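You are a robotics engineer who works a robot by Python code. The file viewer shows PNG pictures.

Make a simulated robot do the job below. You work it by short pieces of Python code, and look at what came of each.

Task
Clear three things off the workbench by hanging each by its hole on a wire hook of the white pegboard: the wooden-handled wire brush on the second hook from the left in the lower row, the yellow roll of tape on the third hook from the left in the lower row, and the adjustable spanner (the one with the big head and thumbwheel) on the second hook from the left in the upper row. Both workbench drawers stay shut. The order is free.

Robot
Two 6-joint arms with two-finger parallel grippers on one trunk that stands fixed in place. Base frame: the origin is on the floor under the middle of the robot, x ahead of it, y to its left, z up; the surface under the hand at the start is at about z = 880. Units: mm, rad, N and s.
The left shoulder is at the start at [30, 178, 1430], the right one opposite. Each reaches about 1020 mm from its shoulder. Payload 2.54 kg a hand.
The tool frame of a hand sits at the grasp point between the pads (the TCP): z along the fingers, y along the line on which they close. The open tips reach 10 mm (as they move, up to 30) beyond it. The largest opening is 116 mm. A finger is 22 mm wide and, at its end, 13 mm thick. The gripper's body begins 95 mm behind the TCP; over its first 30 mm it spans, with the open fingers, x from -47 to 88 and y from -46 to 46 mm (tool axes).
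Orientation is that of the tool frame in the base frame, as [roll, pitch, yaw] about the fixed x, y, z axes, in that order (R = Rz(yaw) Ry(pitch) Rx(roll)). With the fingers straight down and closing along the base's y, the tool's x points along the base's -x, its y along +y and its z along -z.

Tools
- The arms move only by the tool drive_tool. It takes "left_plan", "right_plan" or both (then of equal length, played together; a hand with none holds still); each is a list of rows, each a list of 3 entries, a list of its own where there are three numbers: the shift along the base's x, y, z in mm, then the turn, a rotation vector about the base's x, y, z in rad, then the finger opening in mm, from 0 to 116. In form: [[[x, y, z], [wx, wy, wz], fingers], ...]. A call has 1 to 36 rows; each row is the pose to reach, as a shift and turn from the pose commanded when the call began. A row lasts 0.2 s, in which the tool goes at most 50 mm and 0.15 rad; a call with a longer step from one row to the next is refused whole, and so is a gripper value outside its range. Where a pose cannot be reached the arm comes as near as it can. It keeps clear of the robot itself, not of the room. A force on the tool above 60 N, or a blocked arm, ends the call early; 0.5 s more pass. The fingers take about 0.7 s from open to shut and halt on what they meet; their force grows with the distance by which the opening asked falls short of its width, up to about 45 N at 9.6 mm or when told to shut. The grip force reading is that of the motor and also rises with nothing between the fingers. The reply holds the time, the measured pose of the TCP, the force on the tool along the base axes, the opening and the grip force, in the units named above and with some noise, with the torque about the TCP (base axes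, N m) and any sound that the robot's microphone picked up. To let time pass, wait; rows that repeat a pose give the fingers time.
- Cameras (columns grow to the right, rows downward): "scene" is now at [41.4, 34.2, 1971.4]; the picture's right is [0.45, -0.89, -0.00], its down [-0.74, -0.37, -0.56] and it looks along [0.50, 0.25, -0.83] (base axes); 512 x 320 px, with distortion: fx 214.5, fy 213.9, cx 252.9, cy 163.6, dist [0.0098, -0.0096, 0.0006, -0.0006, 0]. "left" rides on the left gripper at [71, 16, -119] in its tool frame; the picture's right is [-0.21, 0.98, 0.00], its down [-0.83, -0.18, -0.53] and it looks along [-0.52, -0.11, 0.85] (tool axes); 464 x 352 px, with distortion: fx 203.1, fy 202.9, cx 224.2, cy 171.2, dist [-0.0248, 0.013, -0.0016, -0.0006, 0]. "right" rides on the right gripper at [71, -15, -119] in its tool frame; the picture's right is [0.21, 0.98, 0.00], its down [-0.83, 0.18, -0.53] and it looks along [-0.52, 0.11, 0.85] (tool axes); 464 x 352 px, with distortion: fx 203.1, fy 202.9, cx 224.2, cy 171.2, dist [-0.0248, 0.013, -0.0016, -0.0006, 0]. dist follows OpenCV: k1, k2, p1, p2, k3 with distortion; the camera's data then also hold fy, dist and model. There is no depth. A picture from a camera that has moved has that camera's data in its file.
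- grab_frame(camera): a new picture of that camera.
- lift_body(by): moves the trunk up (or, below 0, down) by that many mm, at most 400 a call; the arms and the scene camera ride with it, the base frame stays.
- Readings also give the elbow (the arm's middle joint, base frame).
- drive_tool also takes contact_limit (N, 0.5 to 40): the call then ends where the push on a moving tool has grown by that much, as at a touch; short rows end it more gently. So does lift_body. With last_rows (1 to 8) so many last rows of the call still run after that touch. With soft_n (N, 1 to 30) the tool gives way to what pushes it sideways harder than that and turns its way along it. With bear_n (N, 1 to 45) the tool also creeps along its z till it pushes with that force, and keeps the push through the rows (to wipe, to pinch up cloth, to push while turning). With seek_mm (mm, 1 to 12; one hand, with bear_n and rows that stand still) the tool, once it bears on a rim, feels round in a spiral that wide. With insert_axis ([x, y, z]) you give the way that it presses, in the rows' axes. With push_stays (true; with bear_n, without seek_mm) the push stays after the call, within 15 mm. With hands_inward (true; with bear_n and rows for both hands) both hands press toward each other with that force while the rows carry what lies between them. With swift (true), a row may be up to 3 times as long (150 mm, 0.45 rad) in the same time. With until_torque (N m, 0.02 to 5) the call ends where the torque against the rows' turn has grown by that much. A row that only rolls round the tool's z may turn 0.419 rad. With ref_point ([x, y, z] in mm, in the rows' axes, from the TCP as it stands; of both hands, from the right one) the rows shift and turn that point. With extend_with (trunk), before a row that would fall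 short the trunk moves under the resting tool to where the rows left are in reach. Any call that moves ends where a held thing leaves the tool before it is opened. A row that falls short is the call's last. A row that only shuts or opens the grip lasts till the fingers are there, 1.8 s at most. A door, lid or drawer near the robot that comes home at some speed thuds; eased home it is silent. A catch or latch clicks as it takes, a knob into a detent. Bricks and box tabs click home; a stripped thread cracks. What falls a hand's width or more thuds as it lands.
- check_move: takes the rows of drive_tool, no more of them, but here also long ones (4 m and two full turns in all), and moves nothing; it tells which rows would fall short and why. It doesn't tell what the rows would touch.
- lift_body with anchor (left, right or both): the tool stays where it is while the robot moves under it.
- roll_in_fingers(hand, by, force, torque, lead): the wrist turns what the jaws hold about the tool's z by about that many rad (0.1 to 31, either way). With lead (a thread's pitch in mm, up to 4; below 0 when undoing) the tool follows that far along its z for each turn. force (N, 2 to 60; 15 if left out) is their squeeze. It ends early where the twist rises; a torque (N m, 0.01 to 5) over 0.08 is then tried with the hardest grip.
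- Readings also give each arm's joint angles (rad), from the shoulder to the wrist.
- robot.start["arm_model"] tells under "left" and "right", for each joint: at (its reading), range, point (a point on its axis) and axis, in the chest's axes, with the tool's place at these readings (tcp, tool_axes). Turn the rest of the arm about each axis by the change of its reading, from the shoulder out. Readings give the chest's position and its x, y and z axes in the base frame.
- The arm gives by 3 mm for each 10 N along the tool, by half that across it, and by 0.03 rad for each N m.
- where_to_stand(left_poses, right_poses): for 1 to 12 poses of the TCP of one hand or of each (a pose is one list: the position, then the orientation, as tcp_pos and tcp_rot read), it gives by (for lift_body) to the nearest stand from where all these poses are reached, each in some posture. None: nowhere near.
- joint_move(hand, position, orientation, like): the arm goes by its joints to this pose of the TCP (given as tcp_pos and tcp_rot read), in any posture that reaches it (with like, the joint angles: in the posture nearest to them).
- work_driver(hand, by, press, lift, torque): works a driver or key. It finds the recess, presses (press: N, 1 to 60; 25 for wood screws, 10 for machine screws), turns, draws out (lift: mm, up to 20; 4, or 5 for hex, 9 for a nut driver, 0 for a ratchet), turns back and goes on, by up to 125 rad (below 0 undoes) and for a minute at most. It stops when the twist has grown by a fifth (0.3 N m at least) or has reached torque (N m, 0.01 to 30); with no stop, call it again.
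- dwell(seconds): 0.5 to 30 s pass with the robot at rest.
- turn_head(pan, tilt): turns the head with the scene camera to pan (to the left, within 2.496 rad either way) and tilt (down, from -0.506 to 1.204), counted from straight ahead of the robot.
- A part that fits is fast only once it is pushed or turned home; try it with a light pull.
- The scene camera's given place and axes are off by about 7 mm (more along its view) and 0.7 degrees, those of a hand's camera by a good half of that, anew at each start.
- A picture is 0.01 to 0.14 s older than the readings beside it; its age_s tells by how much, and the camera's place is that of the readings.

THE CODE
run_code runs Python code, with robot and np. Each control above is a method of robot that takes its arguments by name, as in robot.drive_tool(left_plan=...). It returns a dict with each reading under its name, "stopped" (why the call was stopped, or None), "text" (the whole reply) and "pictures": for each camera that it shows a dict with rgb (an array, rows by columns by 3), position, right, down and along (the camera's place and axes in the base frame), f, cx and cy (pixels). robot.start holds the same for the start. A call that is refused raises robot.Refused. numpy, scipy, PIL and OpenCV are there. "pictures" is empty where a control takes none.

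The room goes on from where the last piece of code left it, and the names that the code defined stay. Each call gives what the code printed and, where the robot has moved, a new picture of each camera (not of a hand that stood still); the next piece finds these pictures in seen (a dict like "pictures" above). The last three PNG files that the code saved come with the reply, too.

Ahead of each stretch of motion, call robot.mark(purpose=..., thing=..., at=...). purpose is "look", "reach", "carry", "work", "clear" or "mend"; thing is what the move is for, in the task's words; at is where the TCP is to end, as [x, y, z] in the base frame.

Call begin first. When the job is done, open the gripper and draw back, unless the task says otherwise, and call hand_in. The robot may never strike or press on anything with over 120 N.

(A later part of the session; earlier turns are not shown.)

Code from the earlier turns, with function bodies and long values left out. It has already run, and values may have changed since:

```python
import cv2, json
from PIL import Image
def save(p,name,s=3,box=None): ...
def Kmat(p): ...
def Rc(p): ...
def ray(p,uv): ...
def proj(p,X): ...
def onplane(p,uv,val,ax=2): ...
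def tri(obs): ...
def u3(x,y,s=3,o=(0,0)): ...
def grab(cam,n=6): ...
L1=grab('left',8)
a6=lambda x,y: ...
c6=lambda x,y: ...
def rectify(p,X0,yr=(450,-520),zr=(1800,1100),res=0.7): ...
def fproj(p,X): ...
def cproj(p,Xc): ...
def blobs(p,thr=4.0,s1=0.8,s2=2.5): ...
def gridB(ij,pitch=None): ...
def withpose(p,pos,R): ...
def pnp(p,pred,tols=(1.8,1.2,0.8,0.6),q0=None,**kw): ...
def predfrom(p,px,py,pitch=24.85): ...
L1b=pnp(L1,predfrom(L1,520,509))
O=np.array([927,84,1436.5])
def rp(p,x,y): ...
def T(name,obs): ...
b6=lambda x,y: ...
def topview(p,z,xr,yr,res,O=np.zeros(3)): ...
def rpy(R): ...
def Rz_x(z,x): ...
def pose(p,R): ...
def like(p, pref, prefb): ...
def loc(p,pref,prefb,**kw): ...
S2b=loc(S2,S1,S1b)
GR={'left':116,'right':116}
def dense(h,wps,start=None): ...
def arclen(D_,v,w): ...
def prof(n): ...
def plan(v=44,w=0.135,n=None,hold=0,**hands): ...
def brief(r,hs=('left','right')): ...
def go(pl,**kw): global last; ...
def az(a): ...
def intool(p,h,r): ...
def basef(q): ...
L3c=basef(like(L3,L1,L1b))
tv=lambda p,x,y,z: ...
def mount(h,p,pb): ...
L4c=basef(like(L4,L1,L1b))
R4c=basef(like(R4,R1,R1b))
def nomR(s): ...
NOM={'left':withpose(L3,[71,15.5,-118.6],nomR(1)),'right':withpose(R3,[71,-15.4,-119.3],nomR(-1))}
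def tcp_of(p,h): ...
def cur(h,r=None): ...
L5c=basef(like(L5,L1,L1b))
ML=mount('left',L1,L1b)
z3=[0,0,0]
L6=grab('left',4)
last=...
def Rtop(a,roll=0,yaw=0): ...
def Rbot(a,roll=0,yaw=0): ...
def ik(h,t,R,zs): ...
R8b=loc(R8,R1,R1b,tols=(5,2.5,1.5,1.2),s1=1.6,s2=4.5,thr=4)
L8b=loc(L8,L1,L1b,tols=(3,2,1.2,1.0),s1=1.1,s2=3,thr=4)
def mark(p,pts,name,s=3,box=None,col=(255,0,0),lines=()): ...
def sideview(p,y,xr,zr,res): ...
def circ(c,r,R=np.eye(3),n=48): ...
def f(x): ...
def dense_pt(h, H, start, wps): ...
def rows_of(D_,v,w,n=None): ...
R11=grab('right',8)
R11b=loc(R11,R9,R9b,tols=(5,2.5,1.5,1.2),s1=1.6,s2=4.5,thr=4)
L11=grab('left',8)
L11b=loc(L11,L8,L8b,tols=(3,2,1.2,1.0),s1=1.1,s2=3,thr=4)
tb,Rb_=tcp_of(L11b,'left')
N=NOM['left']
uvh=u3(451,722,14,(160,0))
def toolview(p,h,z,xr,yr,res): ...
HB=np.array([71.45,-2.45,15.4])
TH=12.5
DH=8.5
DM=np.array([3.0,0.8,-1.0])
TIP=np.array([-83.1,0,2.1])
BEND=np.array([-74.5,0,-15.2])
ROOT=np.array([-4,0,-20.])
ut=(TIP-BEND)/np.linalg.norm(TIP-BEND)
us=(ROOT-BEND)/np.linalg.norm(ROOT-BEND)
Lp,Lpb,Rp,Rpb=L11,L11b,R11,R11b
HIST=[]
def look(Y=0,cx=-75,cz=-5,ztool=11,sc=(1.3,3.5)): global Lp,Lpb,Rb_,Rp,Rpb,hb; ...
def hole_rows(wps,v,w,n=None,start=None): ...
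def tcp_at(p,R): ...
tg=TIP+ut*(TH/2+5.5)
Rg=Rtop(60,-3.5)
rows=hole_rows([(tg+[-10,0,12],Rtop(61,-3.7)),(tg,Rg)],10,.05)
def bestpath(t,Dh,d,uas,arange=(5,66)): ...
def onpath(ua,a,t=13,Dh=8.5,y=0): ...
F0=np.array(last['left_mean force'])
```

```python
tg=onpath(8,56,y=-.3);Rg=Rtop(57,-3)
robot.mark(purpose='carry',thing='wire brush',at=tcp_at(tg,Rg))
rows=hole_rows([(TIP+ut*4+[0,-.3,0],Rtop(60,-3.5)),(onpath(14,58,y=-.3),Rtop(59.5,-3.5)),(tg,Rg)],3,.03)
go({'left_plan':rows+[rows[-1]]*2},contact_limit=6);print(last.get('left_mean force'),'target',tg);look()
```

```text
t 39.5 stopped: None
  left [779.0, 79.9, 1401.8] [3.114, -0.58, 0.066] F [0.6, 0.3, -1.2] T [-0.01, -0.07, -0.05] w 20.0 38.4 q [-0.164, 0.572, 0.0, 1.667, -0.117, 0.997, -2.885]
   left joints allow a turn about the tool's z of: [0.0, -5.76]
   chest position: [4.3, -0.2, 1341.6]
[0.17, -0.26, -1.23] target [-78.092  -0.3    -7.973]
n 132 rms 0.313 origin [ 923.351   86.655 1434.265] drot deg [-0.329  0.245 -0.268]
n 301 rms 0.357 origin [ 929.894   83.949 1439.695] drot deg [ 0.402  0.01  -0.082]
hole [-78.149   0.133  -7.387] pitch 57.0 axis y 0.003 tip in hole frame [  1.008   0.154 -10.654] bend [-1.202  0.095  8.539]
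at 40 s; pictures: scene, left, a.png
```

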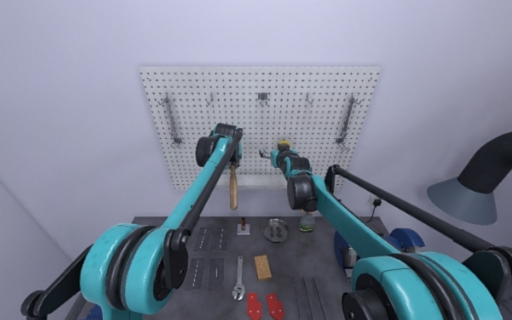

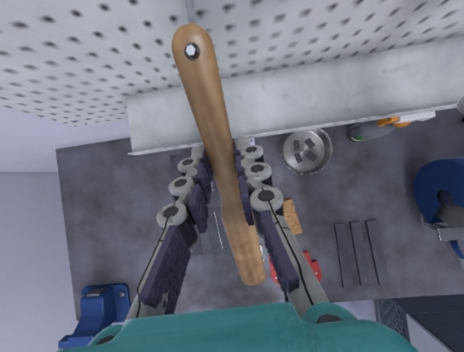

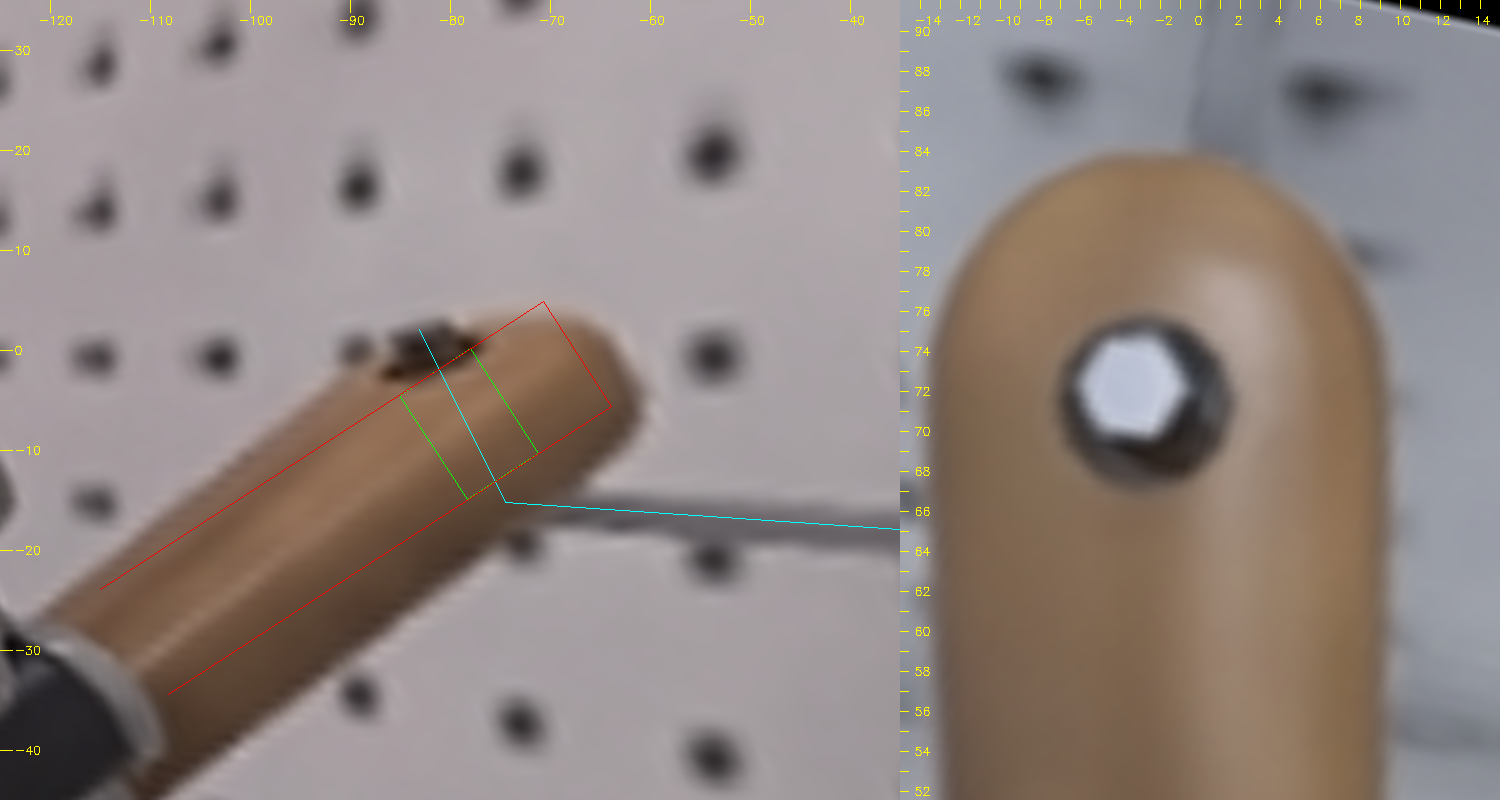

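```python
tg=onpath(0,34,y=-.2);Rg=Rtop(35,-1.5)
robot.mark(purpose='carry',thing='wire brush',at=tcp_at(tg,Rg))
rows=hole_rows([(onpath(6,54,y=-.2),Rtop(55,-3)),(onpath(4,47,y=-.2),Rtop(48,-2.5)),(onpath(2,40.5,y=-.2),Rtop(41.5,-2)),(tg,Rg)],3,.04)
go({'left_plan':rows+[rows[-1]]*2},contact_limit=8);print(last.get('left_mean force'),'target',tg);look()
```

```text
t 43.1 stopped: None
  left [799.1, 81.9, 1372.0] [3.12, -0.961, 0.038] F [1.6, 0.0, 1.6] T [0.01, -0.04, -0.01] w 20.0 38.2 q [-0.173, 0.517, 0.0, 2.004, -0.253, 0.63, -2.815]
   left joints allow a turn about the tool's z of: [0.175, -5.76]
   chest position: [4.3, -0.4, 1341.6]
[1.49, 0.1, 1.0] target [-73.355  -0.2   -13.502]
n 145 rms 0.317 origin [ 924.884   85.812 1433.089] drot deg [-0.161  0.255 -0.192]
n 326 rms 0.349 origin [ 929.913   84.034 1439.609] drot deg [ 0.406  0.007 -0.067]
hole [-73.25  -0.48 -13.99] pitch 35.2 axis y 0.003 tip in hole frame [  7.485  -0.379 -17.32 ] bend [-1.699 -0.515 -0.324]
at 43 s; pictures: scene, left, a.png
```

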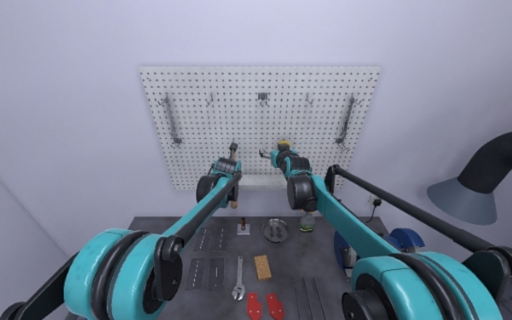

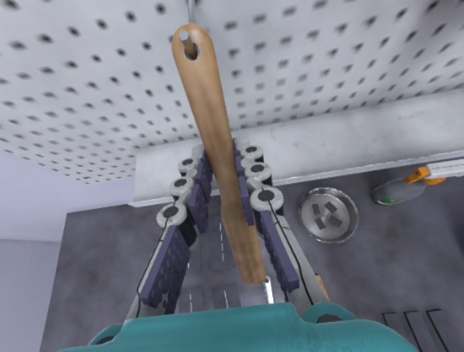

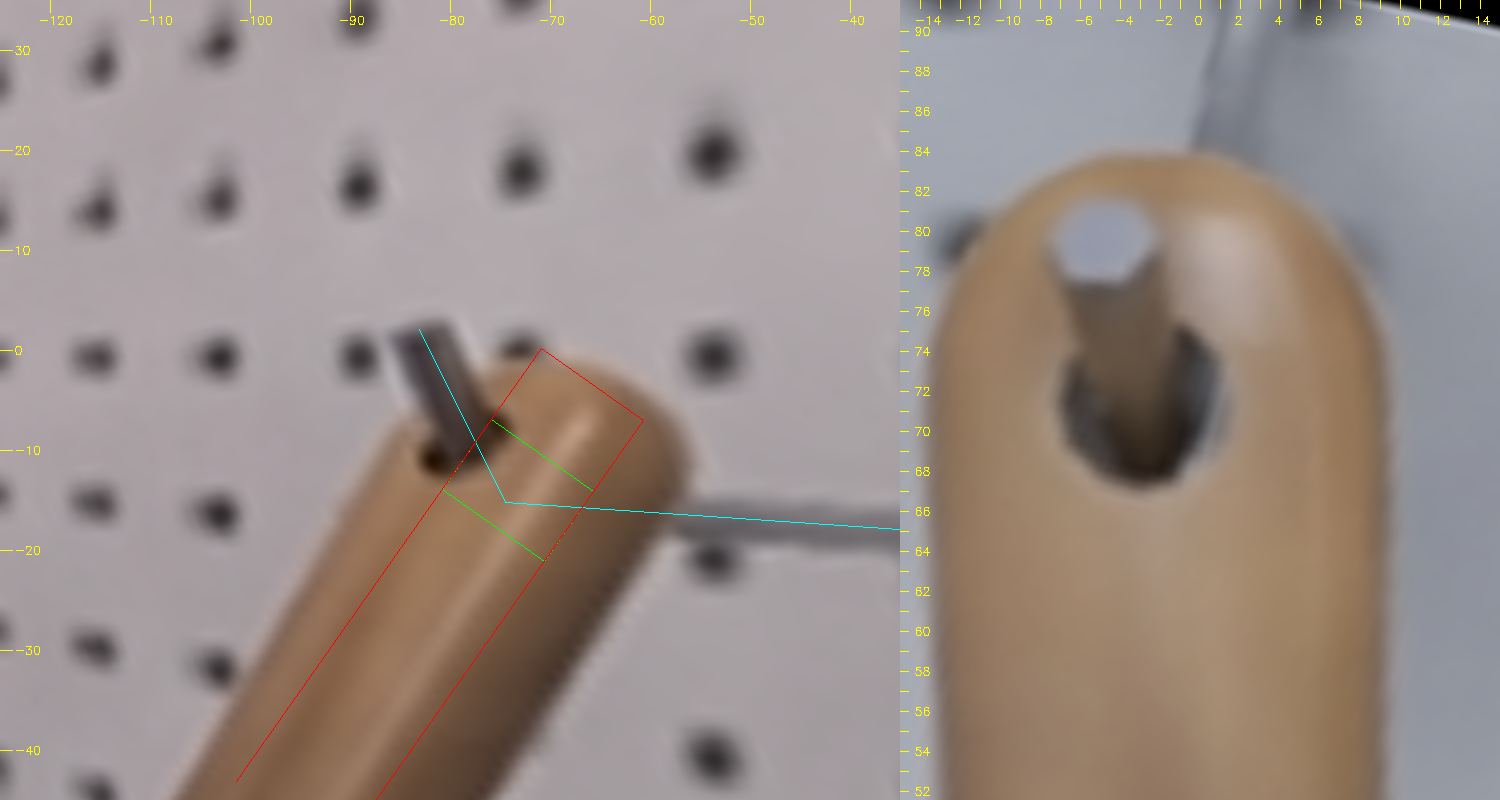

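```python
up=np.array([.2,0,.4])
tg=onpath(-6,20,y=-.3)+up;Rg=Rtop(21,0)
robot.mark(purpose='carry',thing='wire brush',at=tcp_at(tg,Rg))
rows=hole_rows([(onpath(-2,27.5,y=-.3)+up,Rtop(28.5,-1)),(onpath(-4,23,y=-.3)+up,Rtop(24,-.3)),(tg,Rg)],2.5,.03)
go({'left_plan':rows+[rows[-1]]*2},contact_limit=6);print(last.get('left_mean force'),'target',tg);look()
save(Lp,'b.png');Image.fromarray(sideview(Rpb,0,(-250,30),(-270,40),0.3)).save('c.png')
```

```text
t 46.1 stopped: None
  left [819.2, 82.4, 1358.2] [3.127, -1.21, 0.019] F [-1.1, -0.2, -2.8] T [0.0, 0.0, 0.05] w 20.0 38.3 q [-0.171, 0.59, 0.0, 2.194, -0.433, 0.394, -2.67]
   left joints allow a turn about the tool's z of: [0.349, -5.585]
   chest position: [4.3, -0.2, 1341.6]
[-1.24, 0.39, -2.75] target [-68.03   -0.3   -15.116]
n 142 rms 0.351 origin [ 924.16    85.114 1431.699] drot deg [-0.151  0.394 -0.249]
n 345 rms 0.344 origin [ 929.978   83.984 1439.589] drot deg [ 0.4    0.012 -0.075]
hole [-67.736   0.464 -15.737] pitch 21.1 axis y -0.003 tip in hole frame [ 11.125   0.593 -20.744] bend [-1.931  0.47  -6.504]
at 46 s; pictures: scene, left, a.png, b.png, c.png
```

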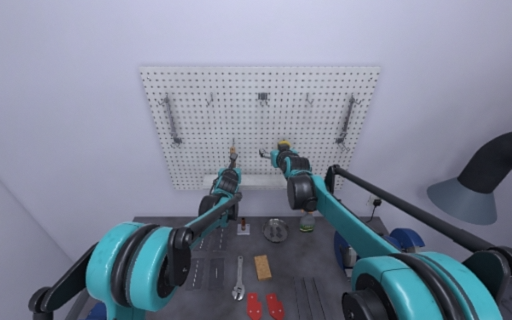

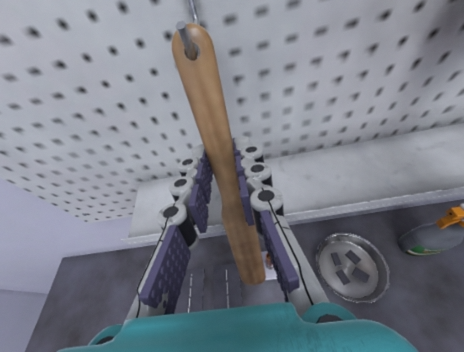

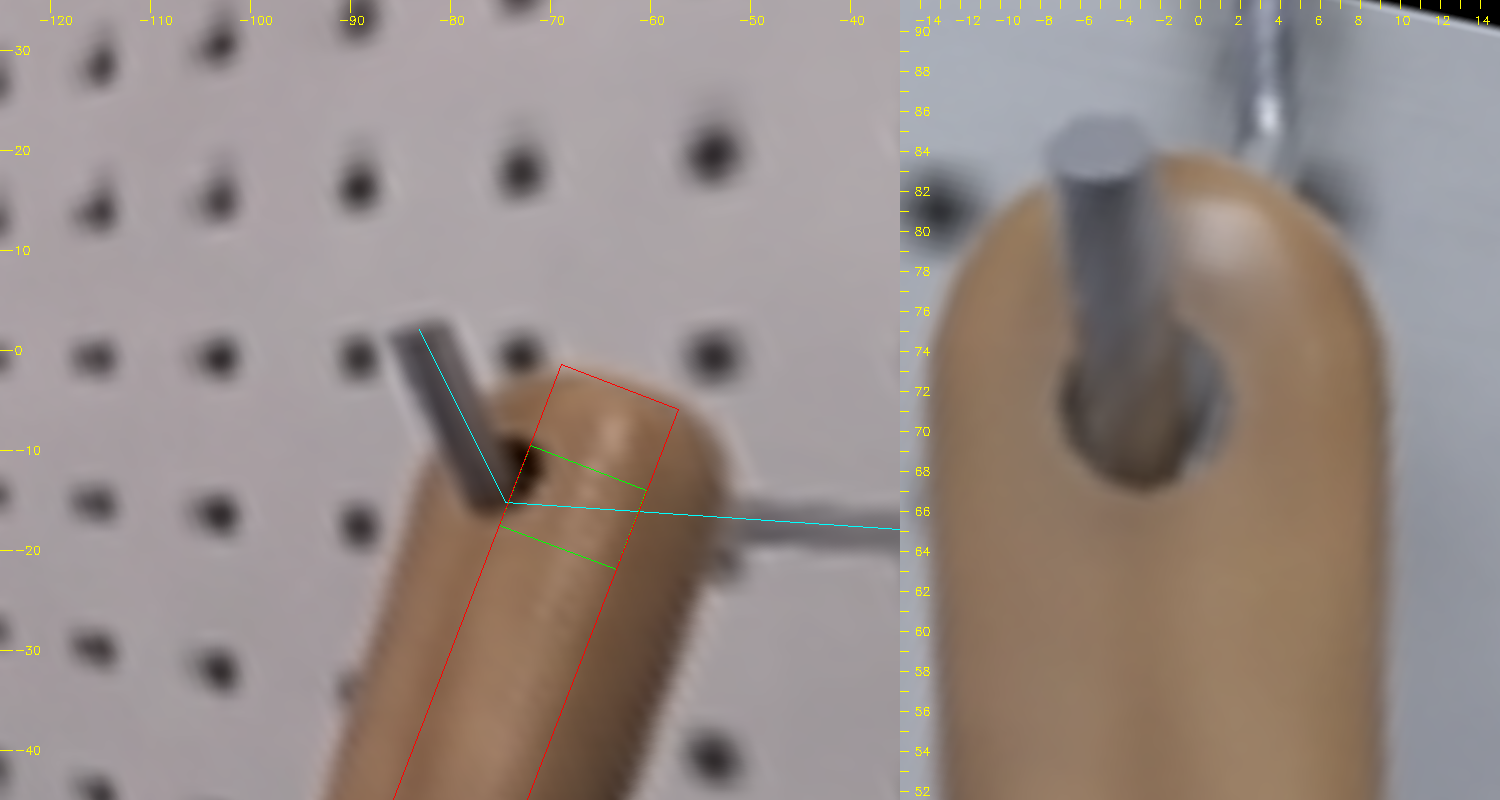

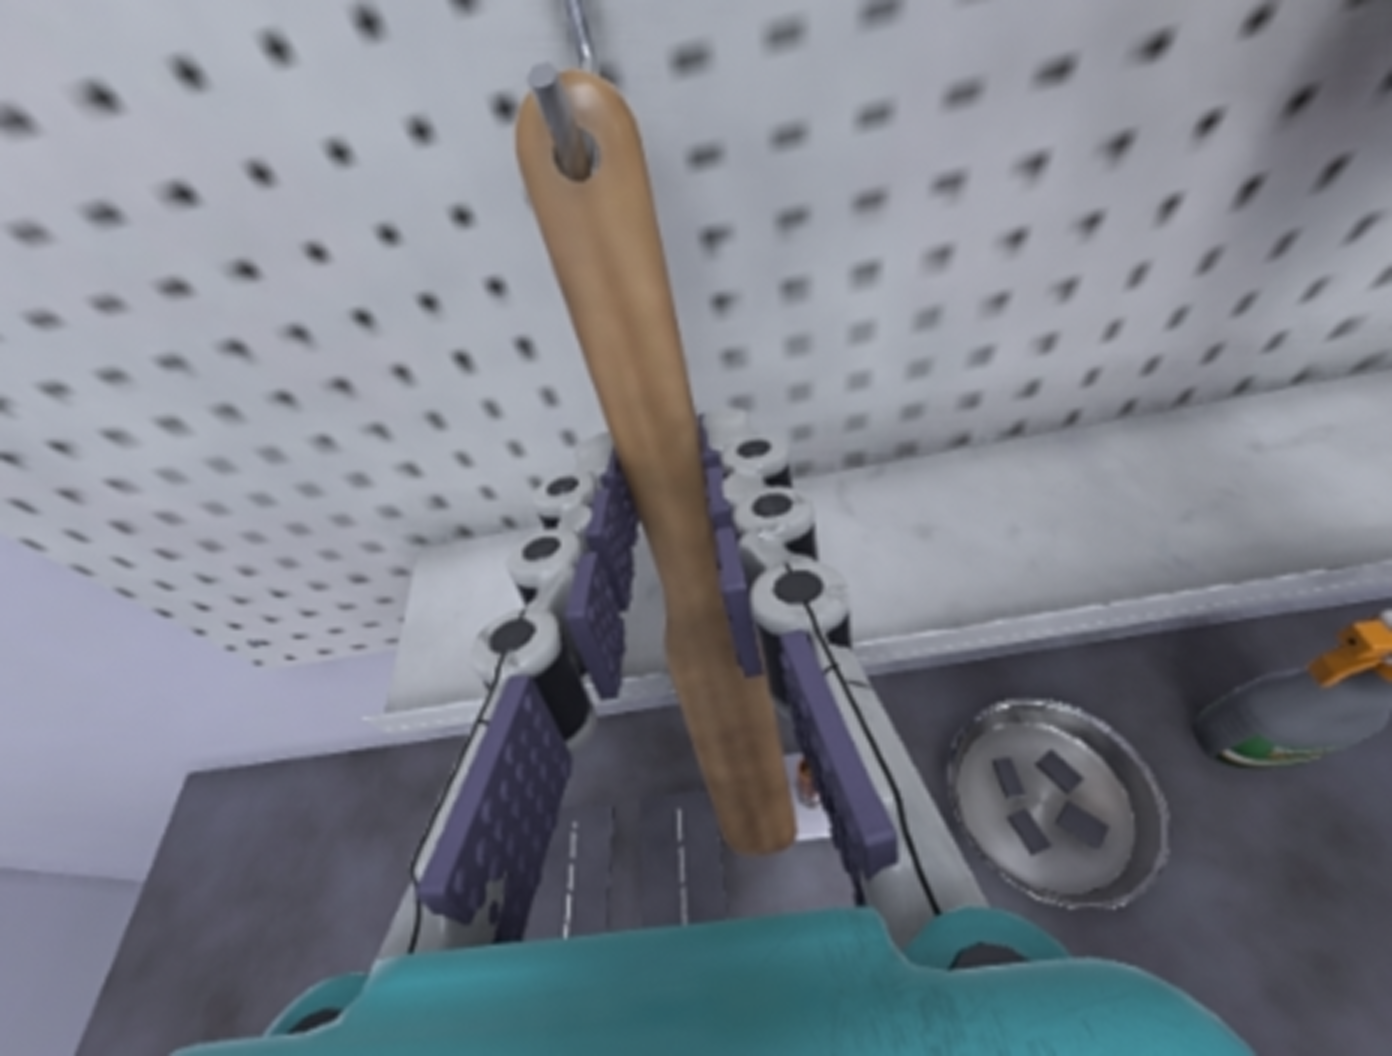

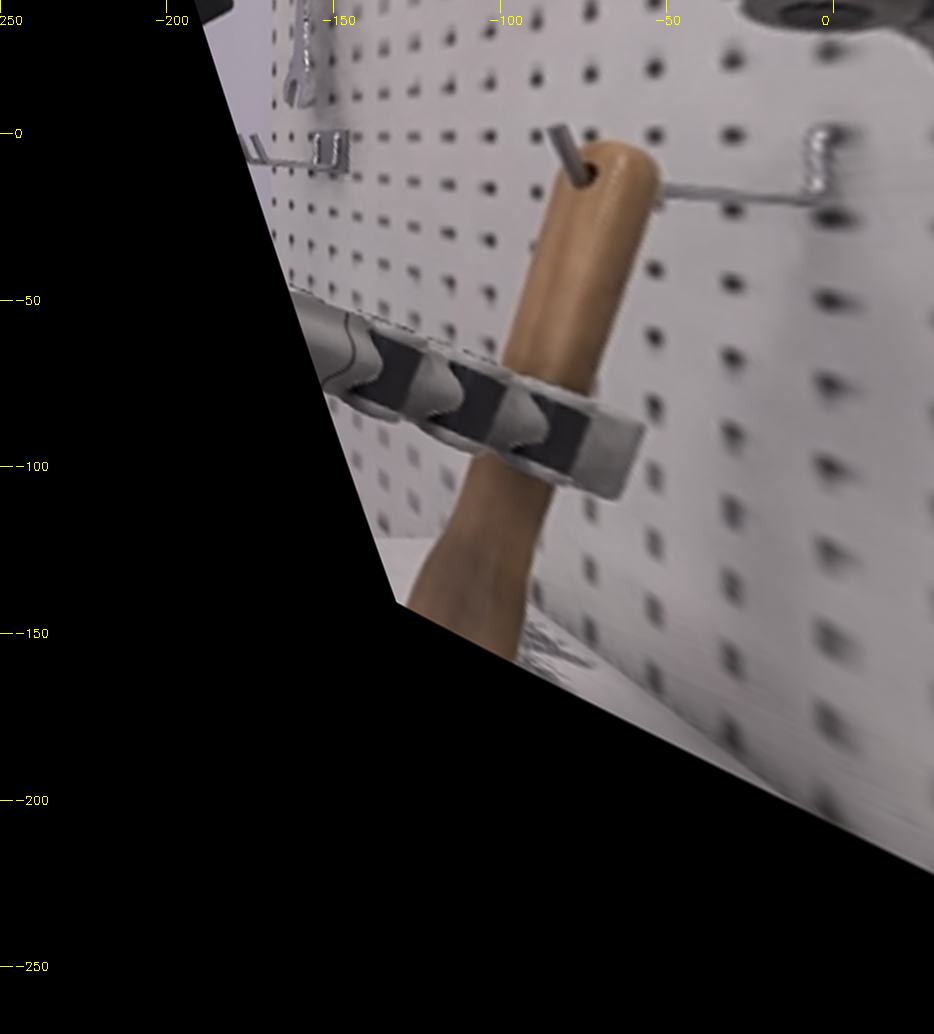

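```python
tg=np.array([-62.5,0.6,-16.6]);Rg=Rtop(20,0)
robot.mark(purpose='carry',thing='wire brush',at=tcp_at(tg,Rg))
rows=hole_rows([(tg,Rg)],1.5,.02)
go({'left_plan':rows+[rows[-1]]*2},contact_limit=3.5);print(last.get('left_mean force'),'target',tg);look()
save(Lp,'b.png')
```

```text
t 47.6 stopped: stopped in row 5 (left hand): the force on the tool changed by as much as was asked; the commanded pose now lies on the row's line, as far along as the tool got
  left [818.6, 84.8, 1357.8] [3.13, -1.215, 0.017] F [-2.0, -0.5, -1.4] T [0.01, -0.04, 0.0] w 20.0 38.3 q [-0.169, 0.595, 0.0, 2.197, -0.435, 0.389, -2.672]
   left joints allow a turn about the tool's z of: [0.349, -5.585]
   chest position: [4.7, -0.5, 1342.8]
   stopped in row 5 (left hand): the force on the tool changed by as much as was asked; the commanded pose now lies on the row's line, as far along as the tool got
None target [-62.5   0.6 -16.6]
n 142 rms 0.356 origin [ 925.24    85.32  1431.423] drot deg [-0.104  0.35  -0.29 ]
n 347 rms 0.348 origin [ 929.897   84.    1439.696] drot deg [ 0.402  0.011 -0.072]
hole [-66.917   0.899 -15.991] pitch 20.7 axis y -0.003 tip in hole frame [ 11.194   1.022 -21.532] bend [-1.946  0.913 -7.37 ]
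at 48 s; pictures: scene, a.png, b.png
```

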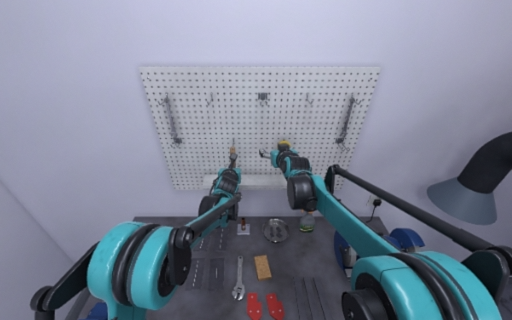

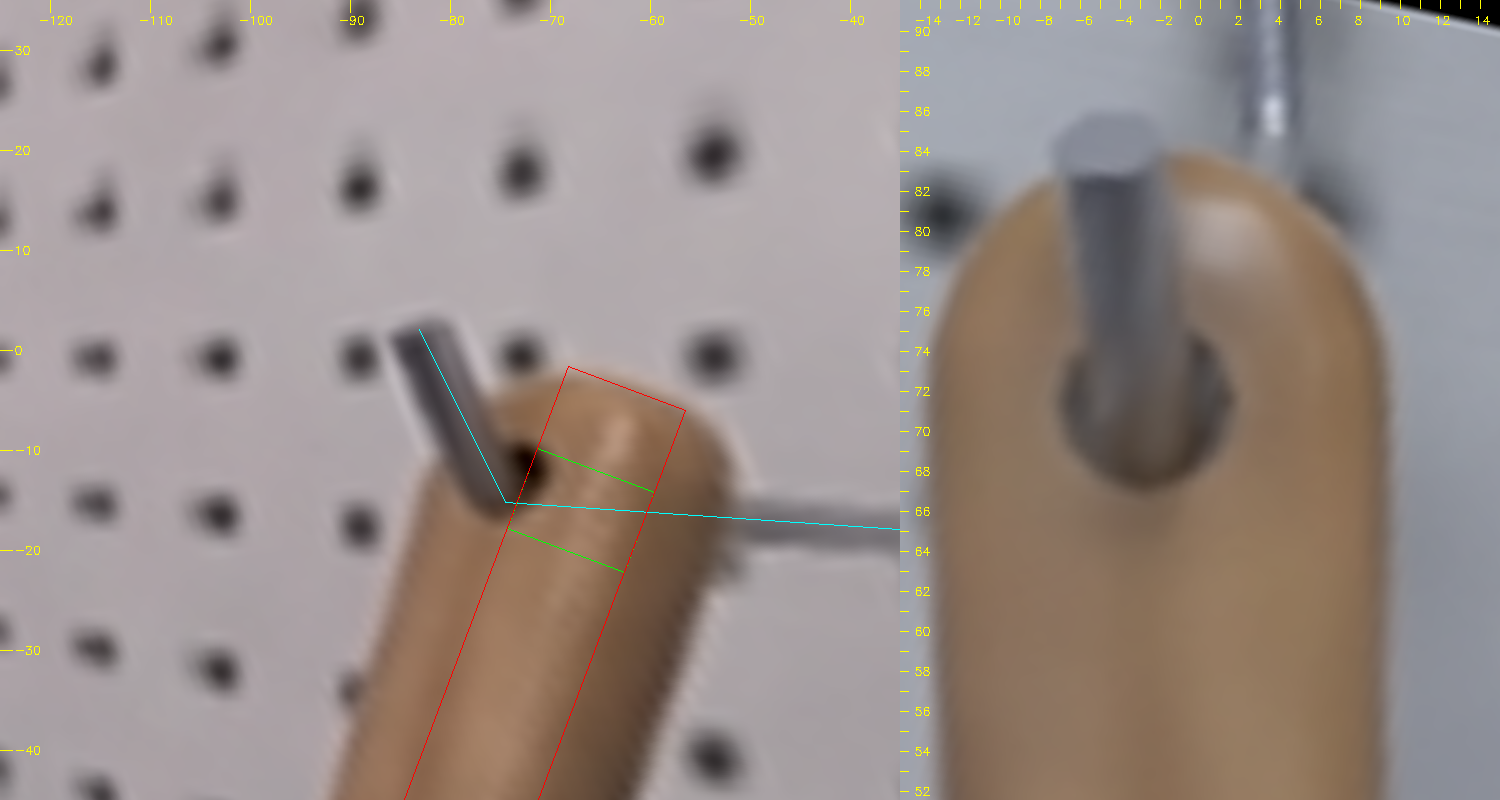

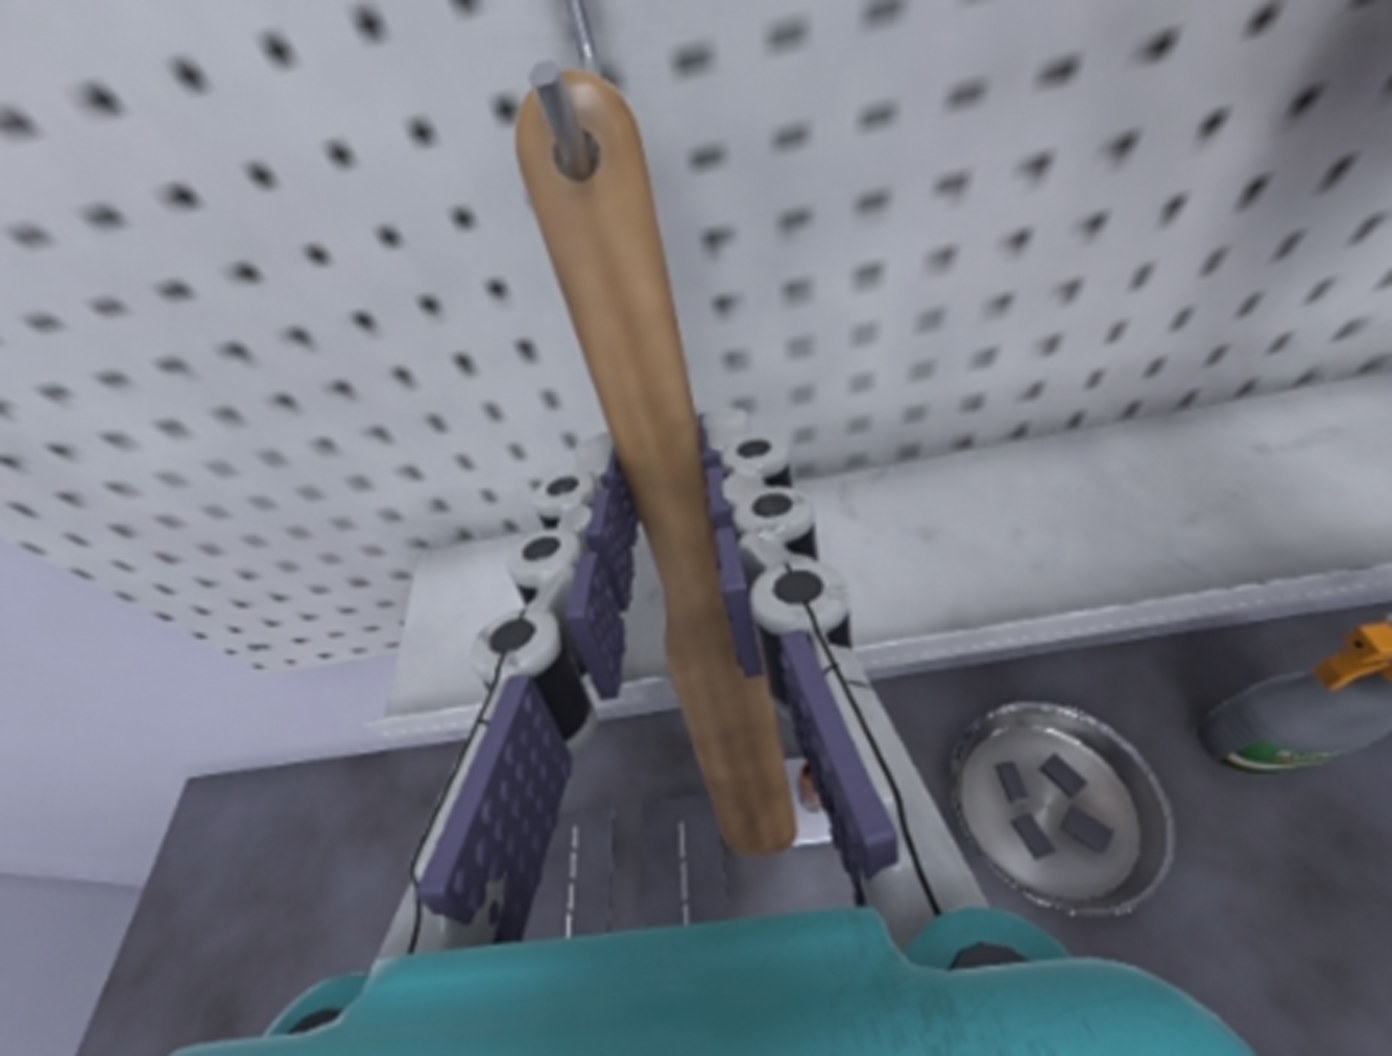

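```python
t0,R0=cur('left')
tgt=t0+np.array([-85,-3,20.])
robot.mark(purpose='clear',thing='wire brush',at=tgt.round().tolist())
GR['left']=52
rows=[[z3,z3,16],[z3,z3,24],[z3,z3,36],[z3,z3,52]]+rows_of(dense('left',[(tgt,Rtop(26),52)],(t0,R0)),24,.08)
go({'left_plan':rows})
L12=grab('left',4);R12=grab('right',6);R12b=loc(R12,Rp,Rpb,tols=(4,2.5,1.5,1.2),s1=1.6,s2=4.5,thr=4)
save(L12,'a.png');Image.fromarray(sideview(R12b,0,(-170,10),(-190,20),0.2)).save('b.png')
```

```text
t 50.9 stopped: None
  left [734.5, 79.6, 1377.8] [-3.133, -1.127, -0.005] F [-0.2, -0.4, 0.7] T [-0.01, 0.01, 0.03] w 52.5 0.1 q [-0.202, 0.358, 0.0, 2.196, -0.414, 0.483, -2.686]
   left joints allow a turn about the tool's z of: [0.349, -5.585]
   chest position: [4.4, -0.5, 1342.8]
n 358 rms 0.339 origin [ 930.209   83.963 1439.575] drot deg [ 0.403 -0.012 -0.074]
at 51 s; pictures: scene, left, a.png, b.png
```

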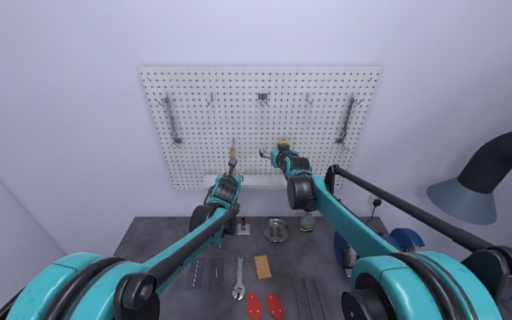

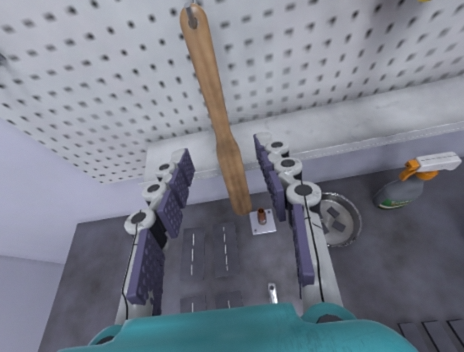

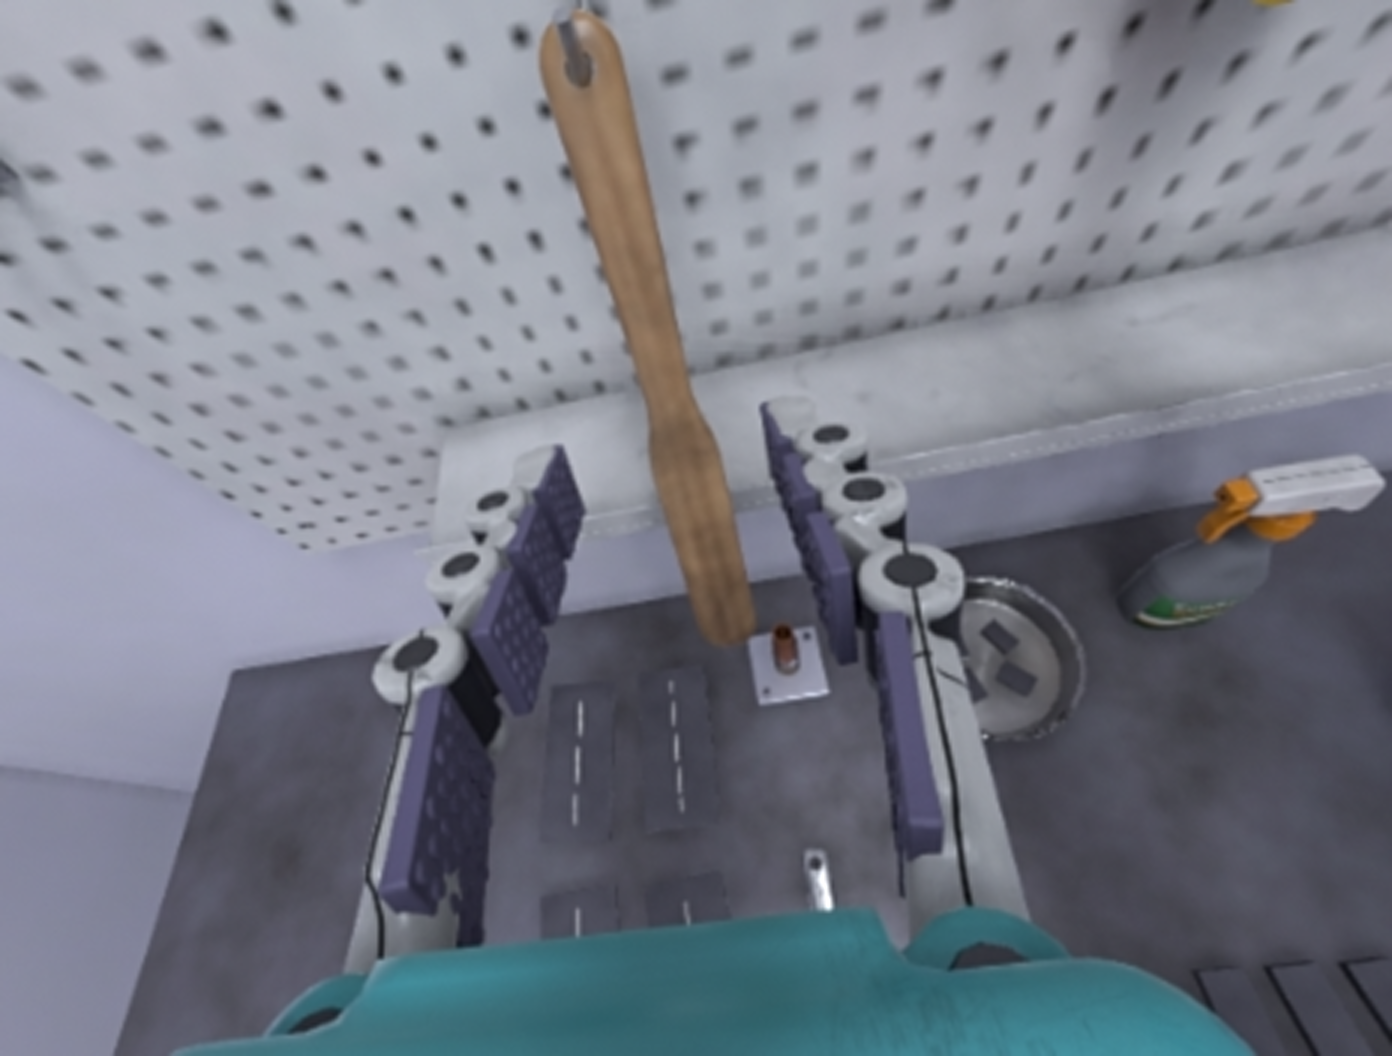

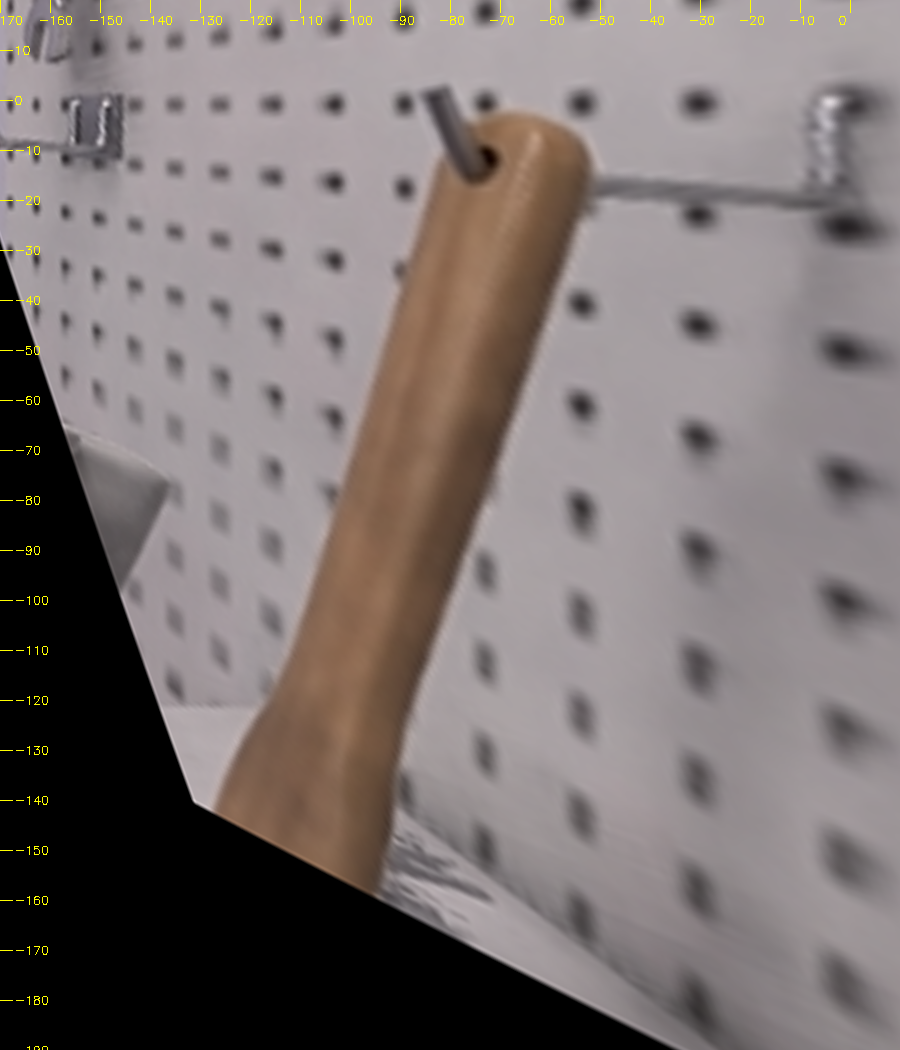

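```python
Rs_=Rtop(90,0,0.3)
print(ik('left',[591,58,912],Rs_,1344))
pl=plan(left=[([655,70,1270],Rtop(55,-2),48),([598,59,1070],Rtop(86,0,1),46),([591,58,962],Rs_,44)])
c=robot.check_move(**pl);print(len(pl['left_plan']),c['text'])
if 'every row' in c['text']:
    robot.mark(purpose='reach',thing='adjustable spanner',at=[591,58,962])
    go(pl);L13=grab('left',6);save(L13,'a.png');print(tcp_of(L13,'left'))
```

```text
[ -0.211   1.258   2.707  -0.      1.571  -2.926 509.266]
14 every row is in reach
t 55.0 stopped: None
  left [592.5, 56.2, 964.4] [3.137, 0.002, 0.005] F [-0.6, -0.5, -0.6] T [0.05, 0.02, 0.02] w 43.3 0.0 q [-0.211, 1.114, 0.0, 2.651, 0.003, 1.569, -2.923]
   left joints allow a turn about the tool's z of: [0.0, -5.934]
   chest position: [5.0, -0.7, 1342.8]
(array([590.652,  56.976, 961.717]), array([[ 1.   ,  0.004, -0.002],
       [ 0.004, -1.   , -0.004],
       [-0.002,  0.004, -1.   ]]))
at 55 s; pictures: scene, left, a.png
```

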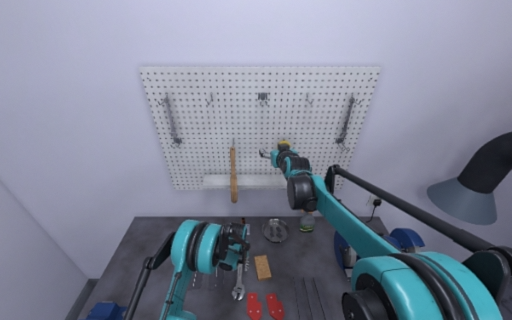

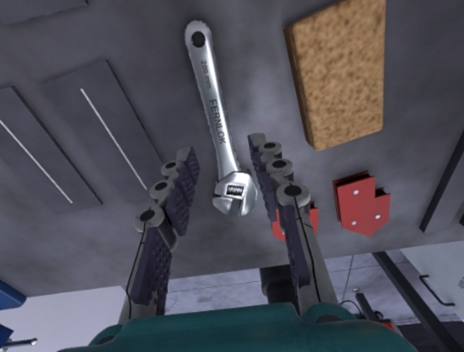

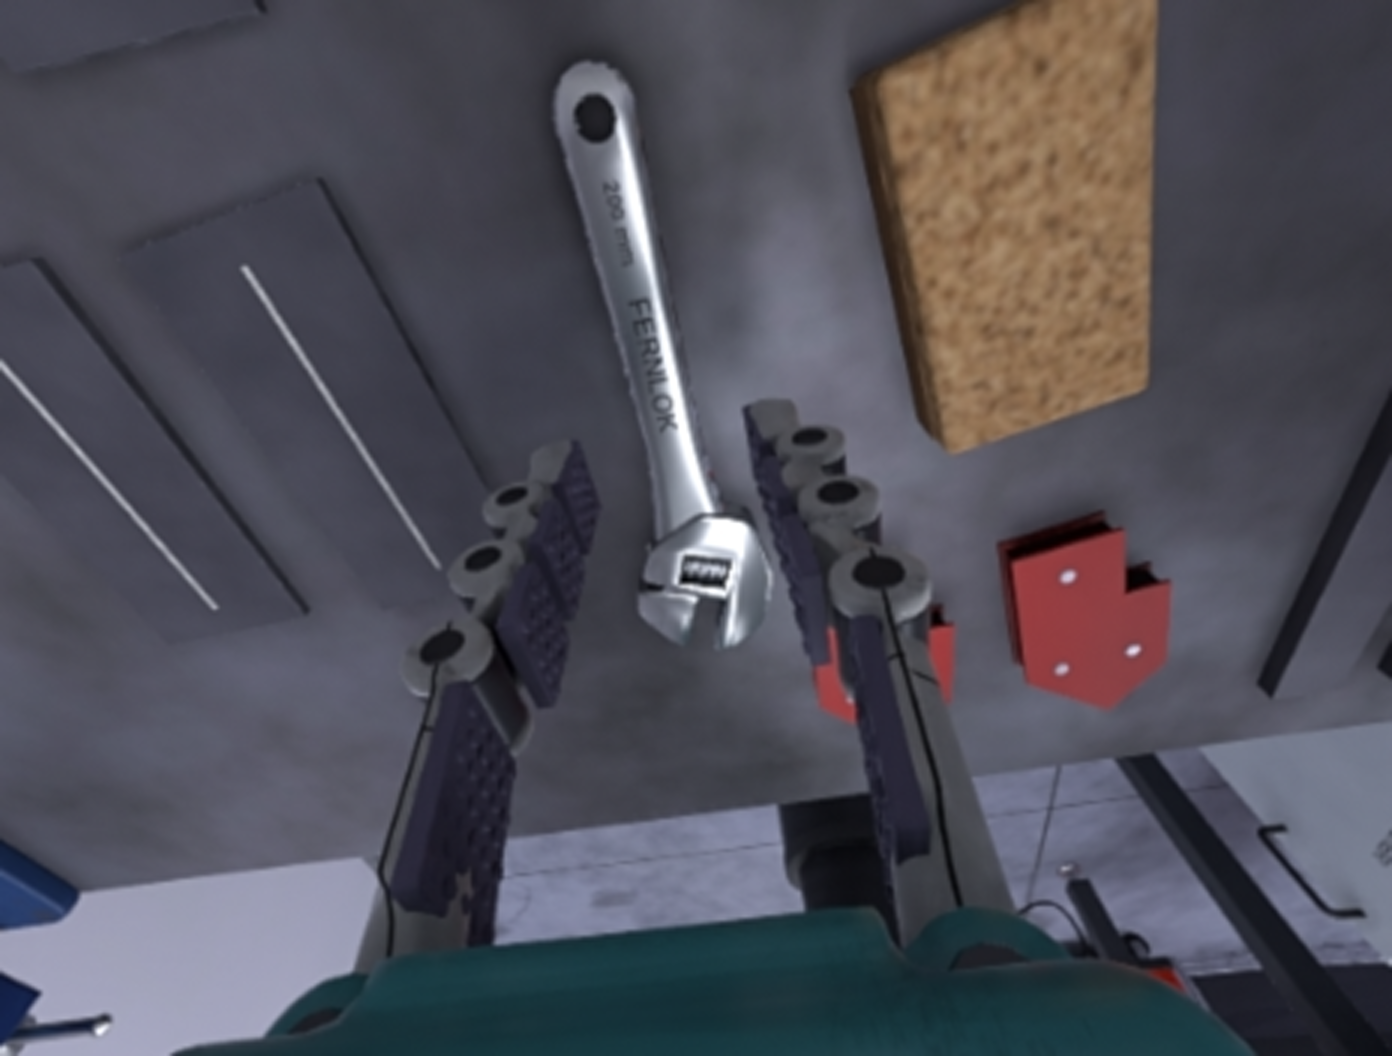

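```python
for nm,u in(('hole',(594,117)),('hole l',(574,115)),('hole r',(615,119)),('hole t',(592,92)),('hole b',(596,142)),('edge l',(556,110)),('edge r',(635,100)),('mid l',(624,365)),('mid r',(682,350)),('neck l',(654,520)),('neck r',(719,495))):
    print(nm,onplane(ML,u3(*u),74))
L13c=basef(like(L13,L1,L1b))
print('sp hole',tri([(L13c,u3(594,117)),(L4c,u3(1314,832)),(L5c,u3(1253,789)),(R4c,u3(1097,805))]))
print('weld b',tri([(L13c,u3(244,266)),(L3c,u3(1243,547)),(L4c,u3(1383,662)),(L5c,u3(1282,604))]))
```

```text
hole [79.448 -2.799 74.   ]
hole l [81.016 -7.818 74.   ]
hole r [77.82   2.494 74.   ]
hole t [84.812 -1.757 74.   ]
hole b [73.881 -3.881 74.   ]
edge l [ 83.097 -12.099  74.   ]
edge r [80.735  8.697 74.   ]
mid l [ 12.533 -12.454  74.   ]
mid r [13.274  6.83  74.   ]
neck l [-47.761 -16.916  74.   ]
neck r [-42.321   8.841  74.   ]
sp hole (array([670.367,  59.903, 887.33 ]), [array([-0.3, -0.6]), array([1. , 0.2]), array([-1.1,  0. ]), array([ 0. , -0.2])])
weld b (array([656.769, 173.807, 883.822]), [array([-0.3, -0.5]), array([ 0.4, -1.2]), array([0.7, 0.8]), array([-1.6,  0.9])])
at 55 s; pictures: none, as the robot has not moved
```

```python
robot.mark(purpose='reach',thing='adjustable spanner',at=[591,60,911])
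zs=[-5,-15,-27,-38,-44,-47,-49,-50.5,-52,-53.5,-55,-56]
rows=[[[0,min(2.7,-z*.1),z],z3,max(36,44+z*.3)] for z in zs]
go({'left_plan':rows},contact_limit=3.5)
L14=grab('left',4);save(L14,'a.png');print(tcp_of(L14,'left'))
```

```text
t 58.4 stopped: None
  left [593.0, 59.4, 909.4] [3.139, 0.004, 0.005] F [0.5, -0.1, 2.4] T [0.07, -0.01, 0.02] w 35.8 0.0 q [-0.208, 1.253, 0.0, 2.712, 0.003, 1.571, -2.929]
   left joints allow a turn about the tool's z of: [0.0, -5.934]
   chest position: [5.0, -0.7, 1342.8]
(array([592.166,  59.449, 909.002]), array([[ 1.   ,  0.004, -0.003],
       [ 0.004, -1.   , -0.002],
       [-0.003,  0.002, -1.   ]]))
at 58 s; pictures: scene, left, a.png
```

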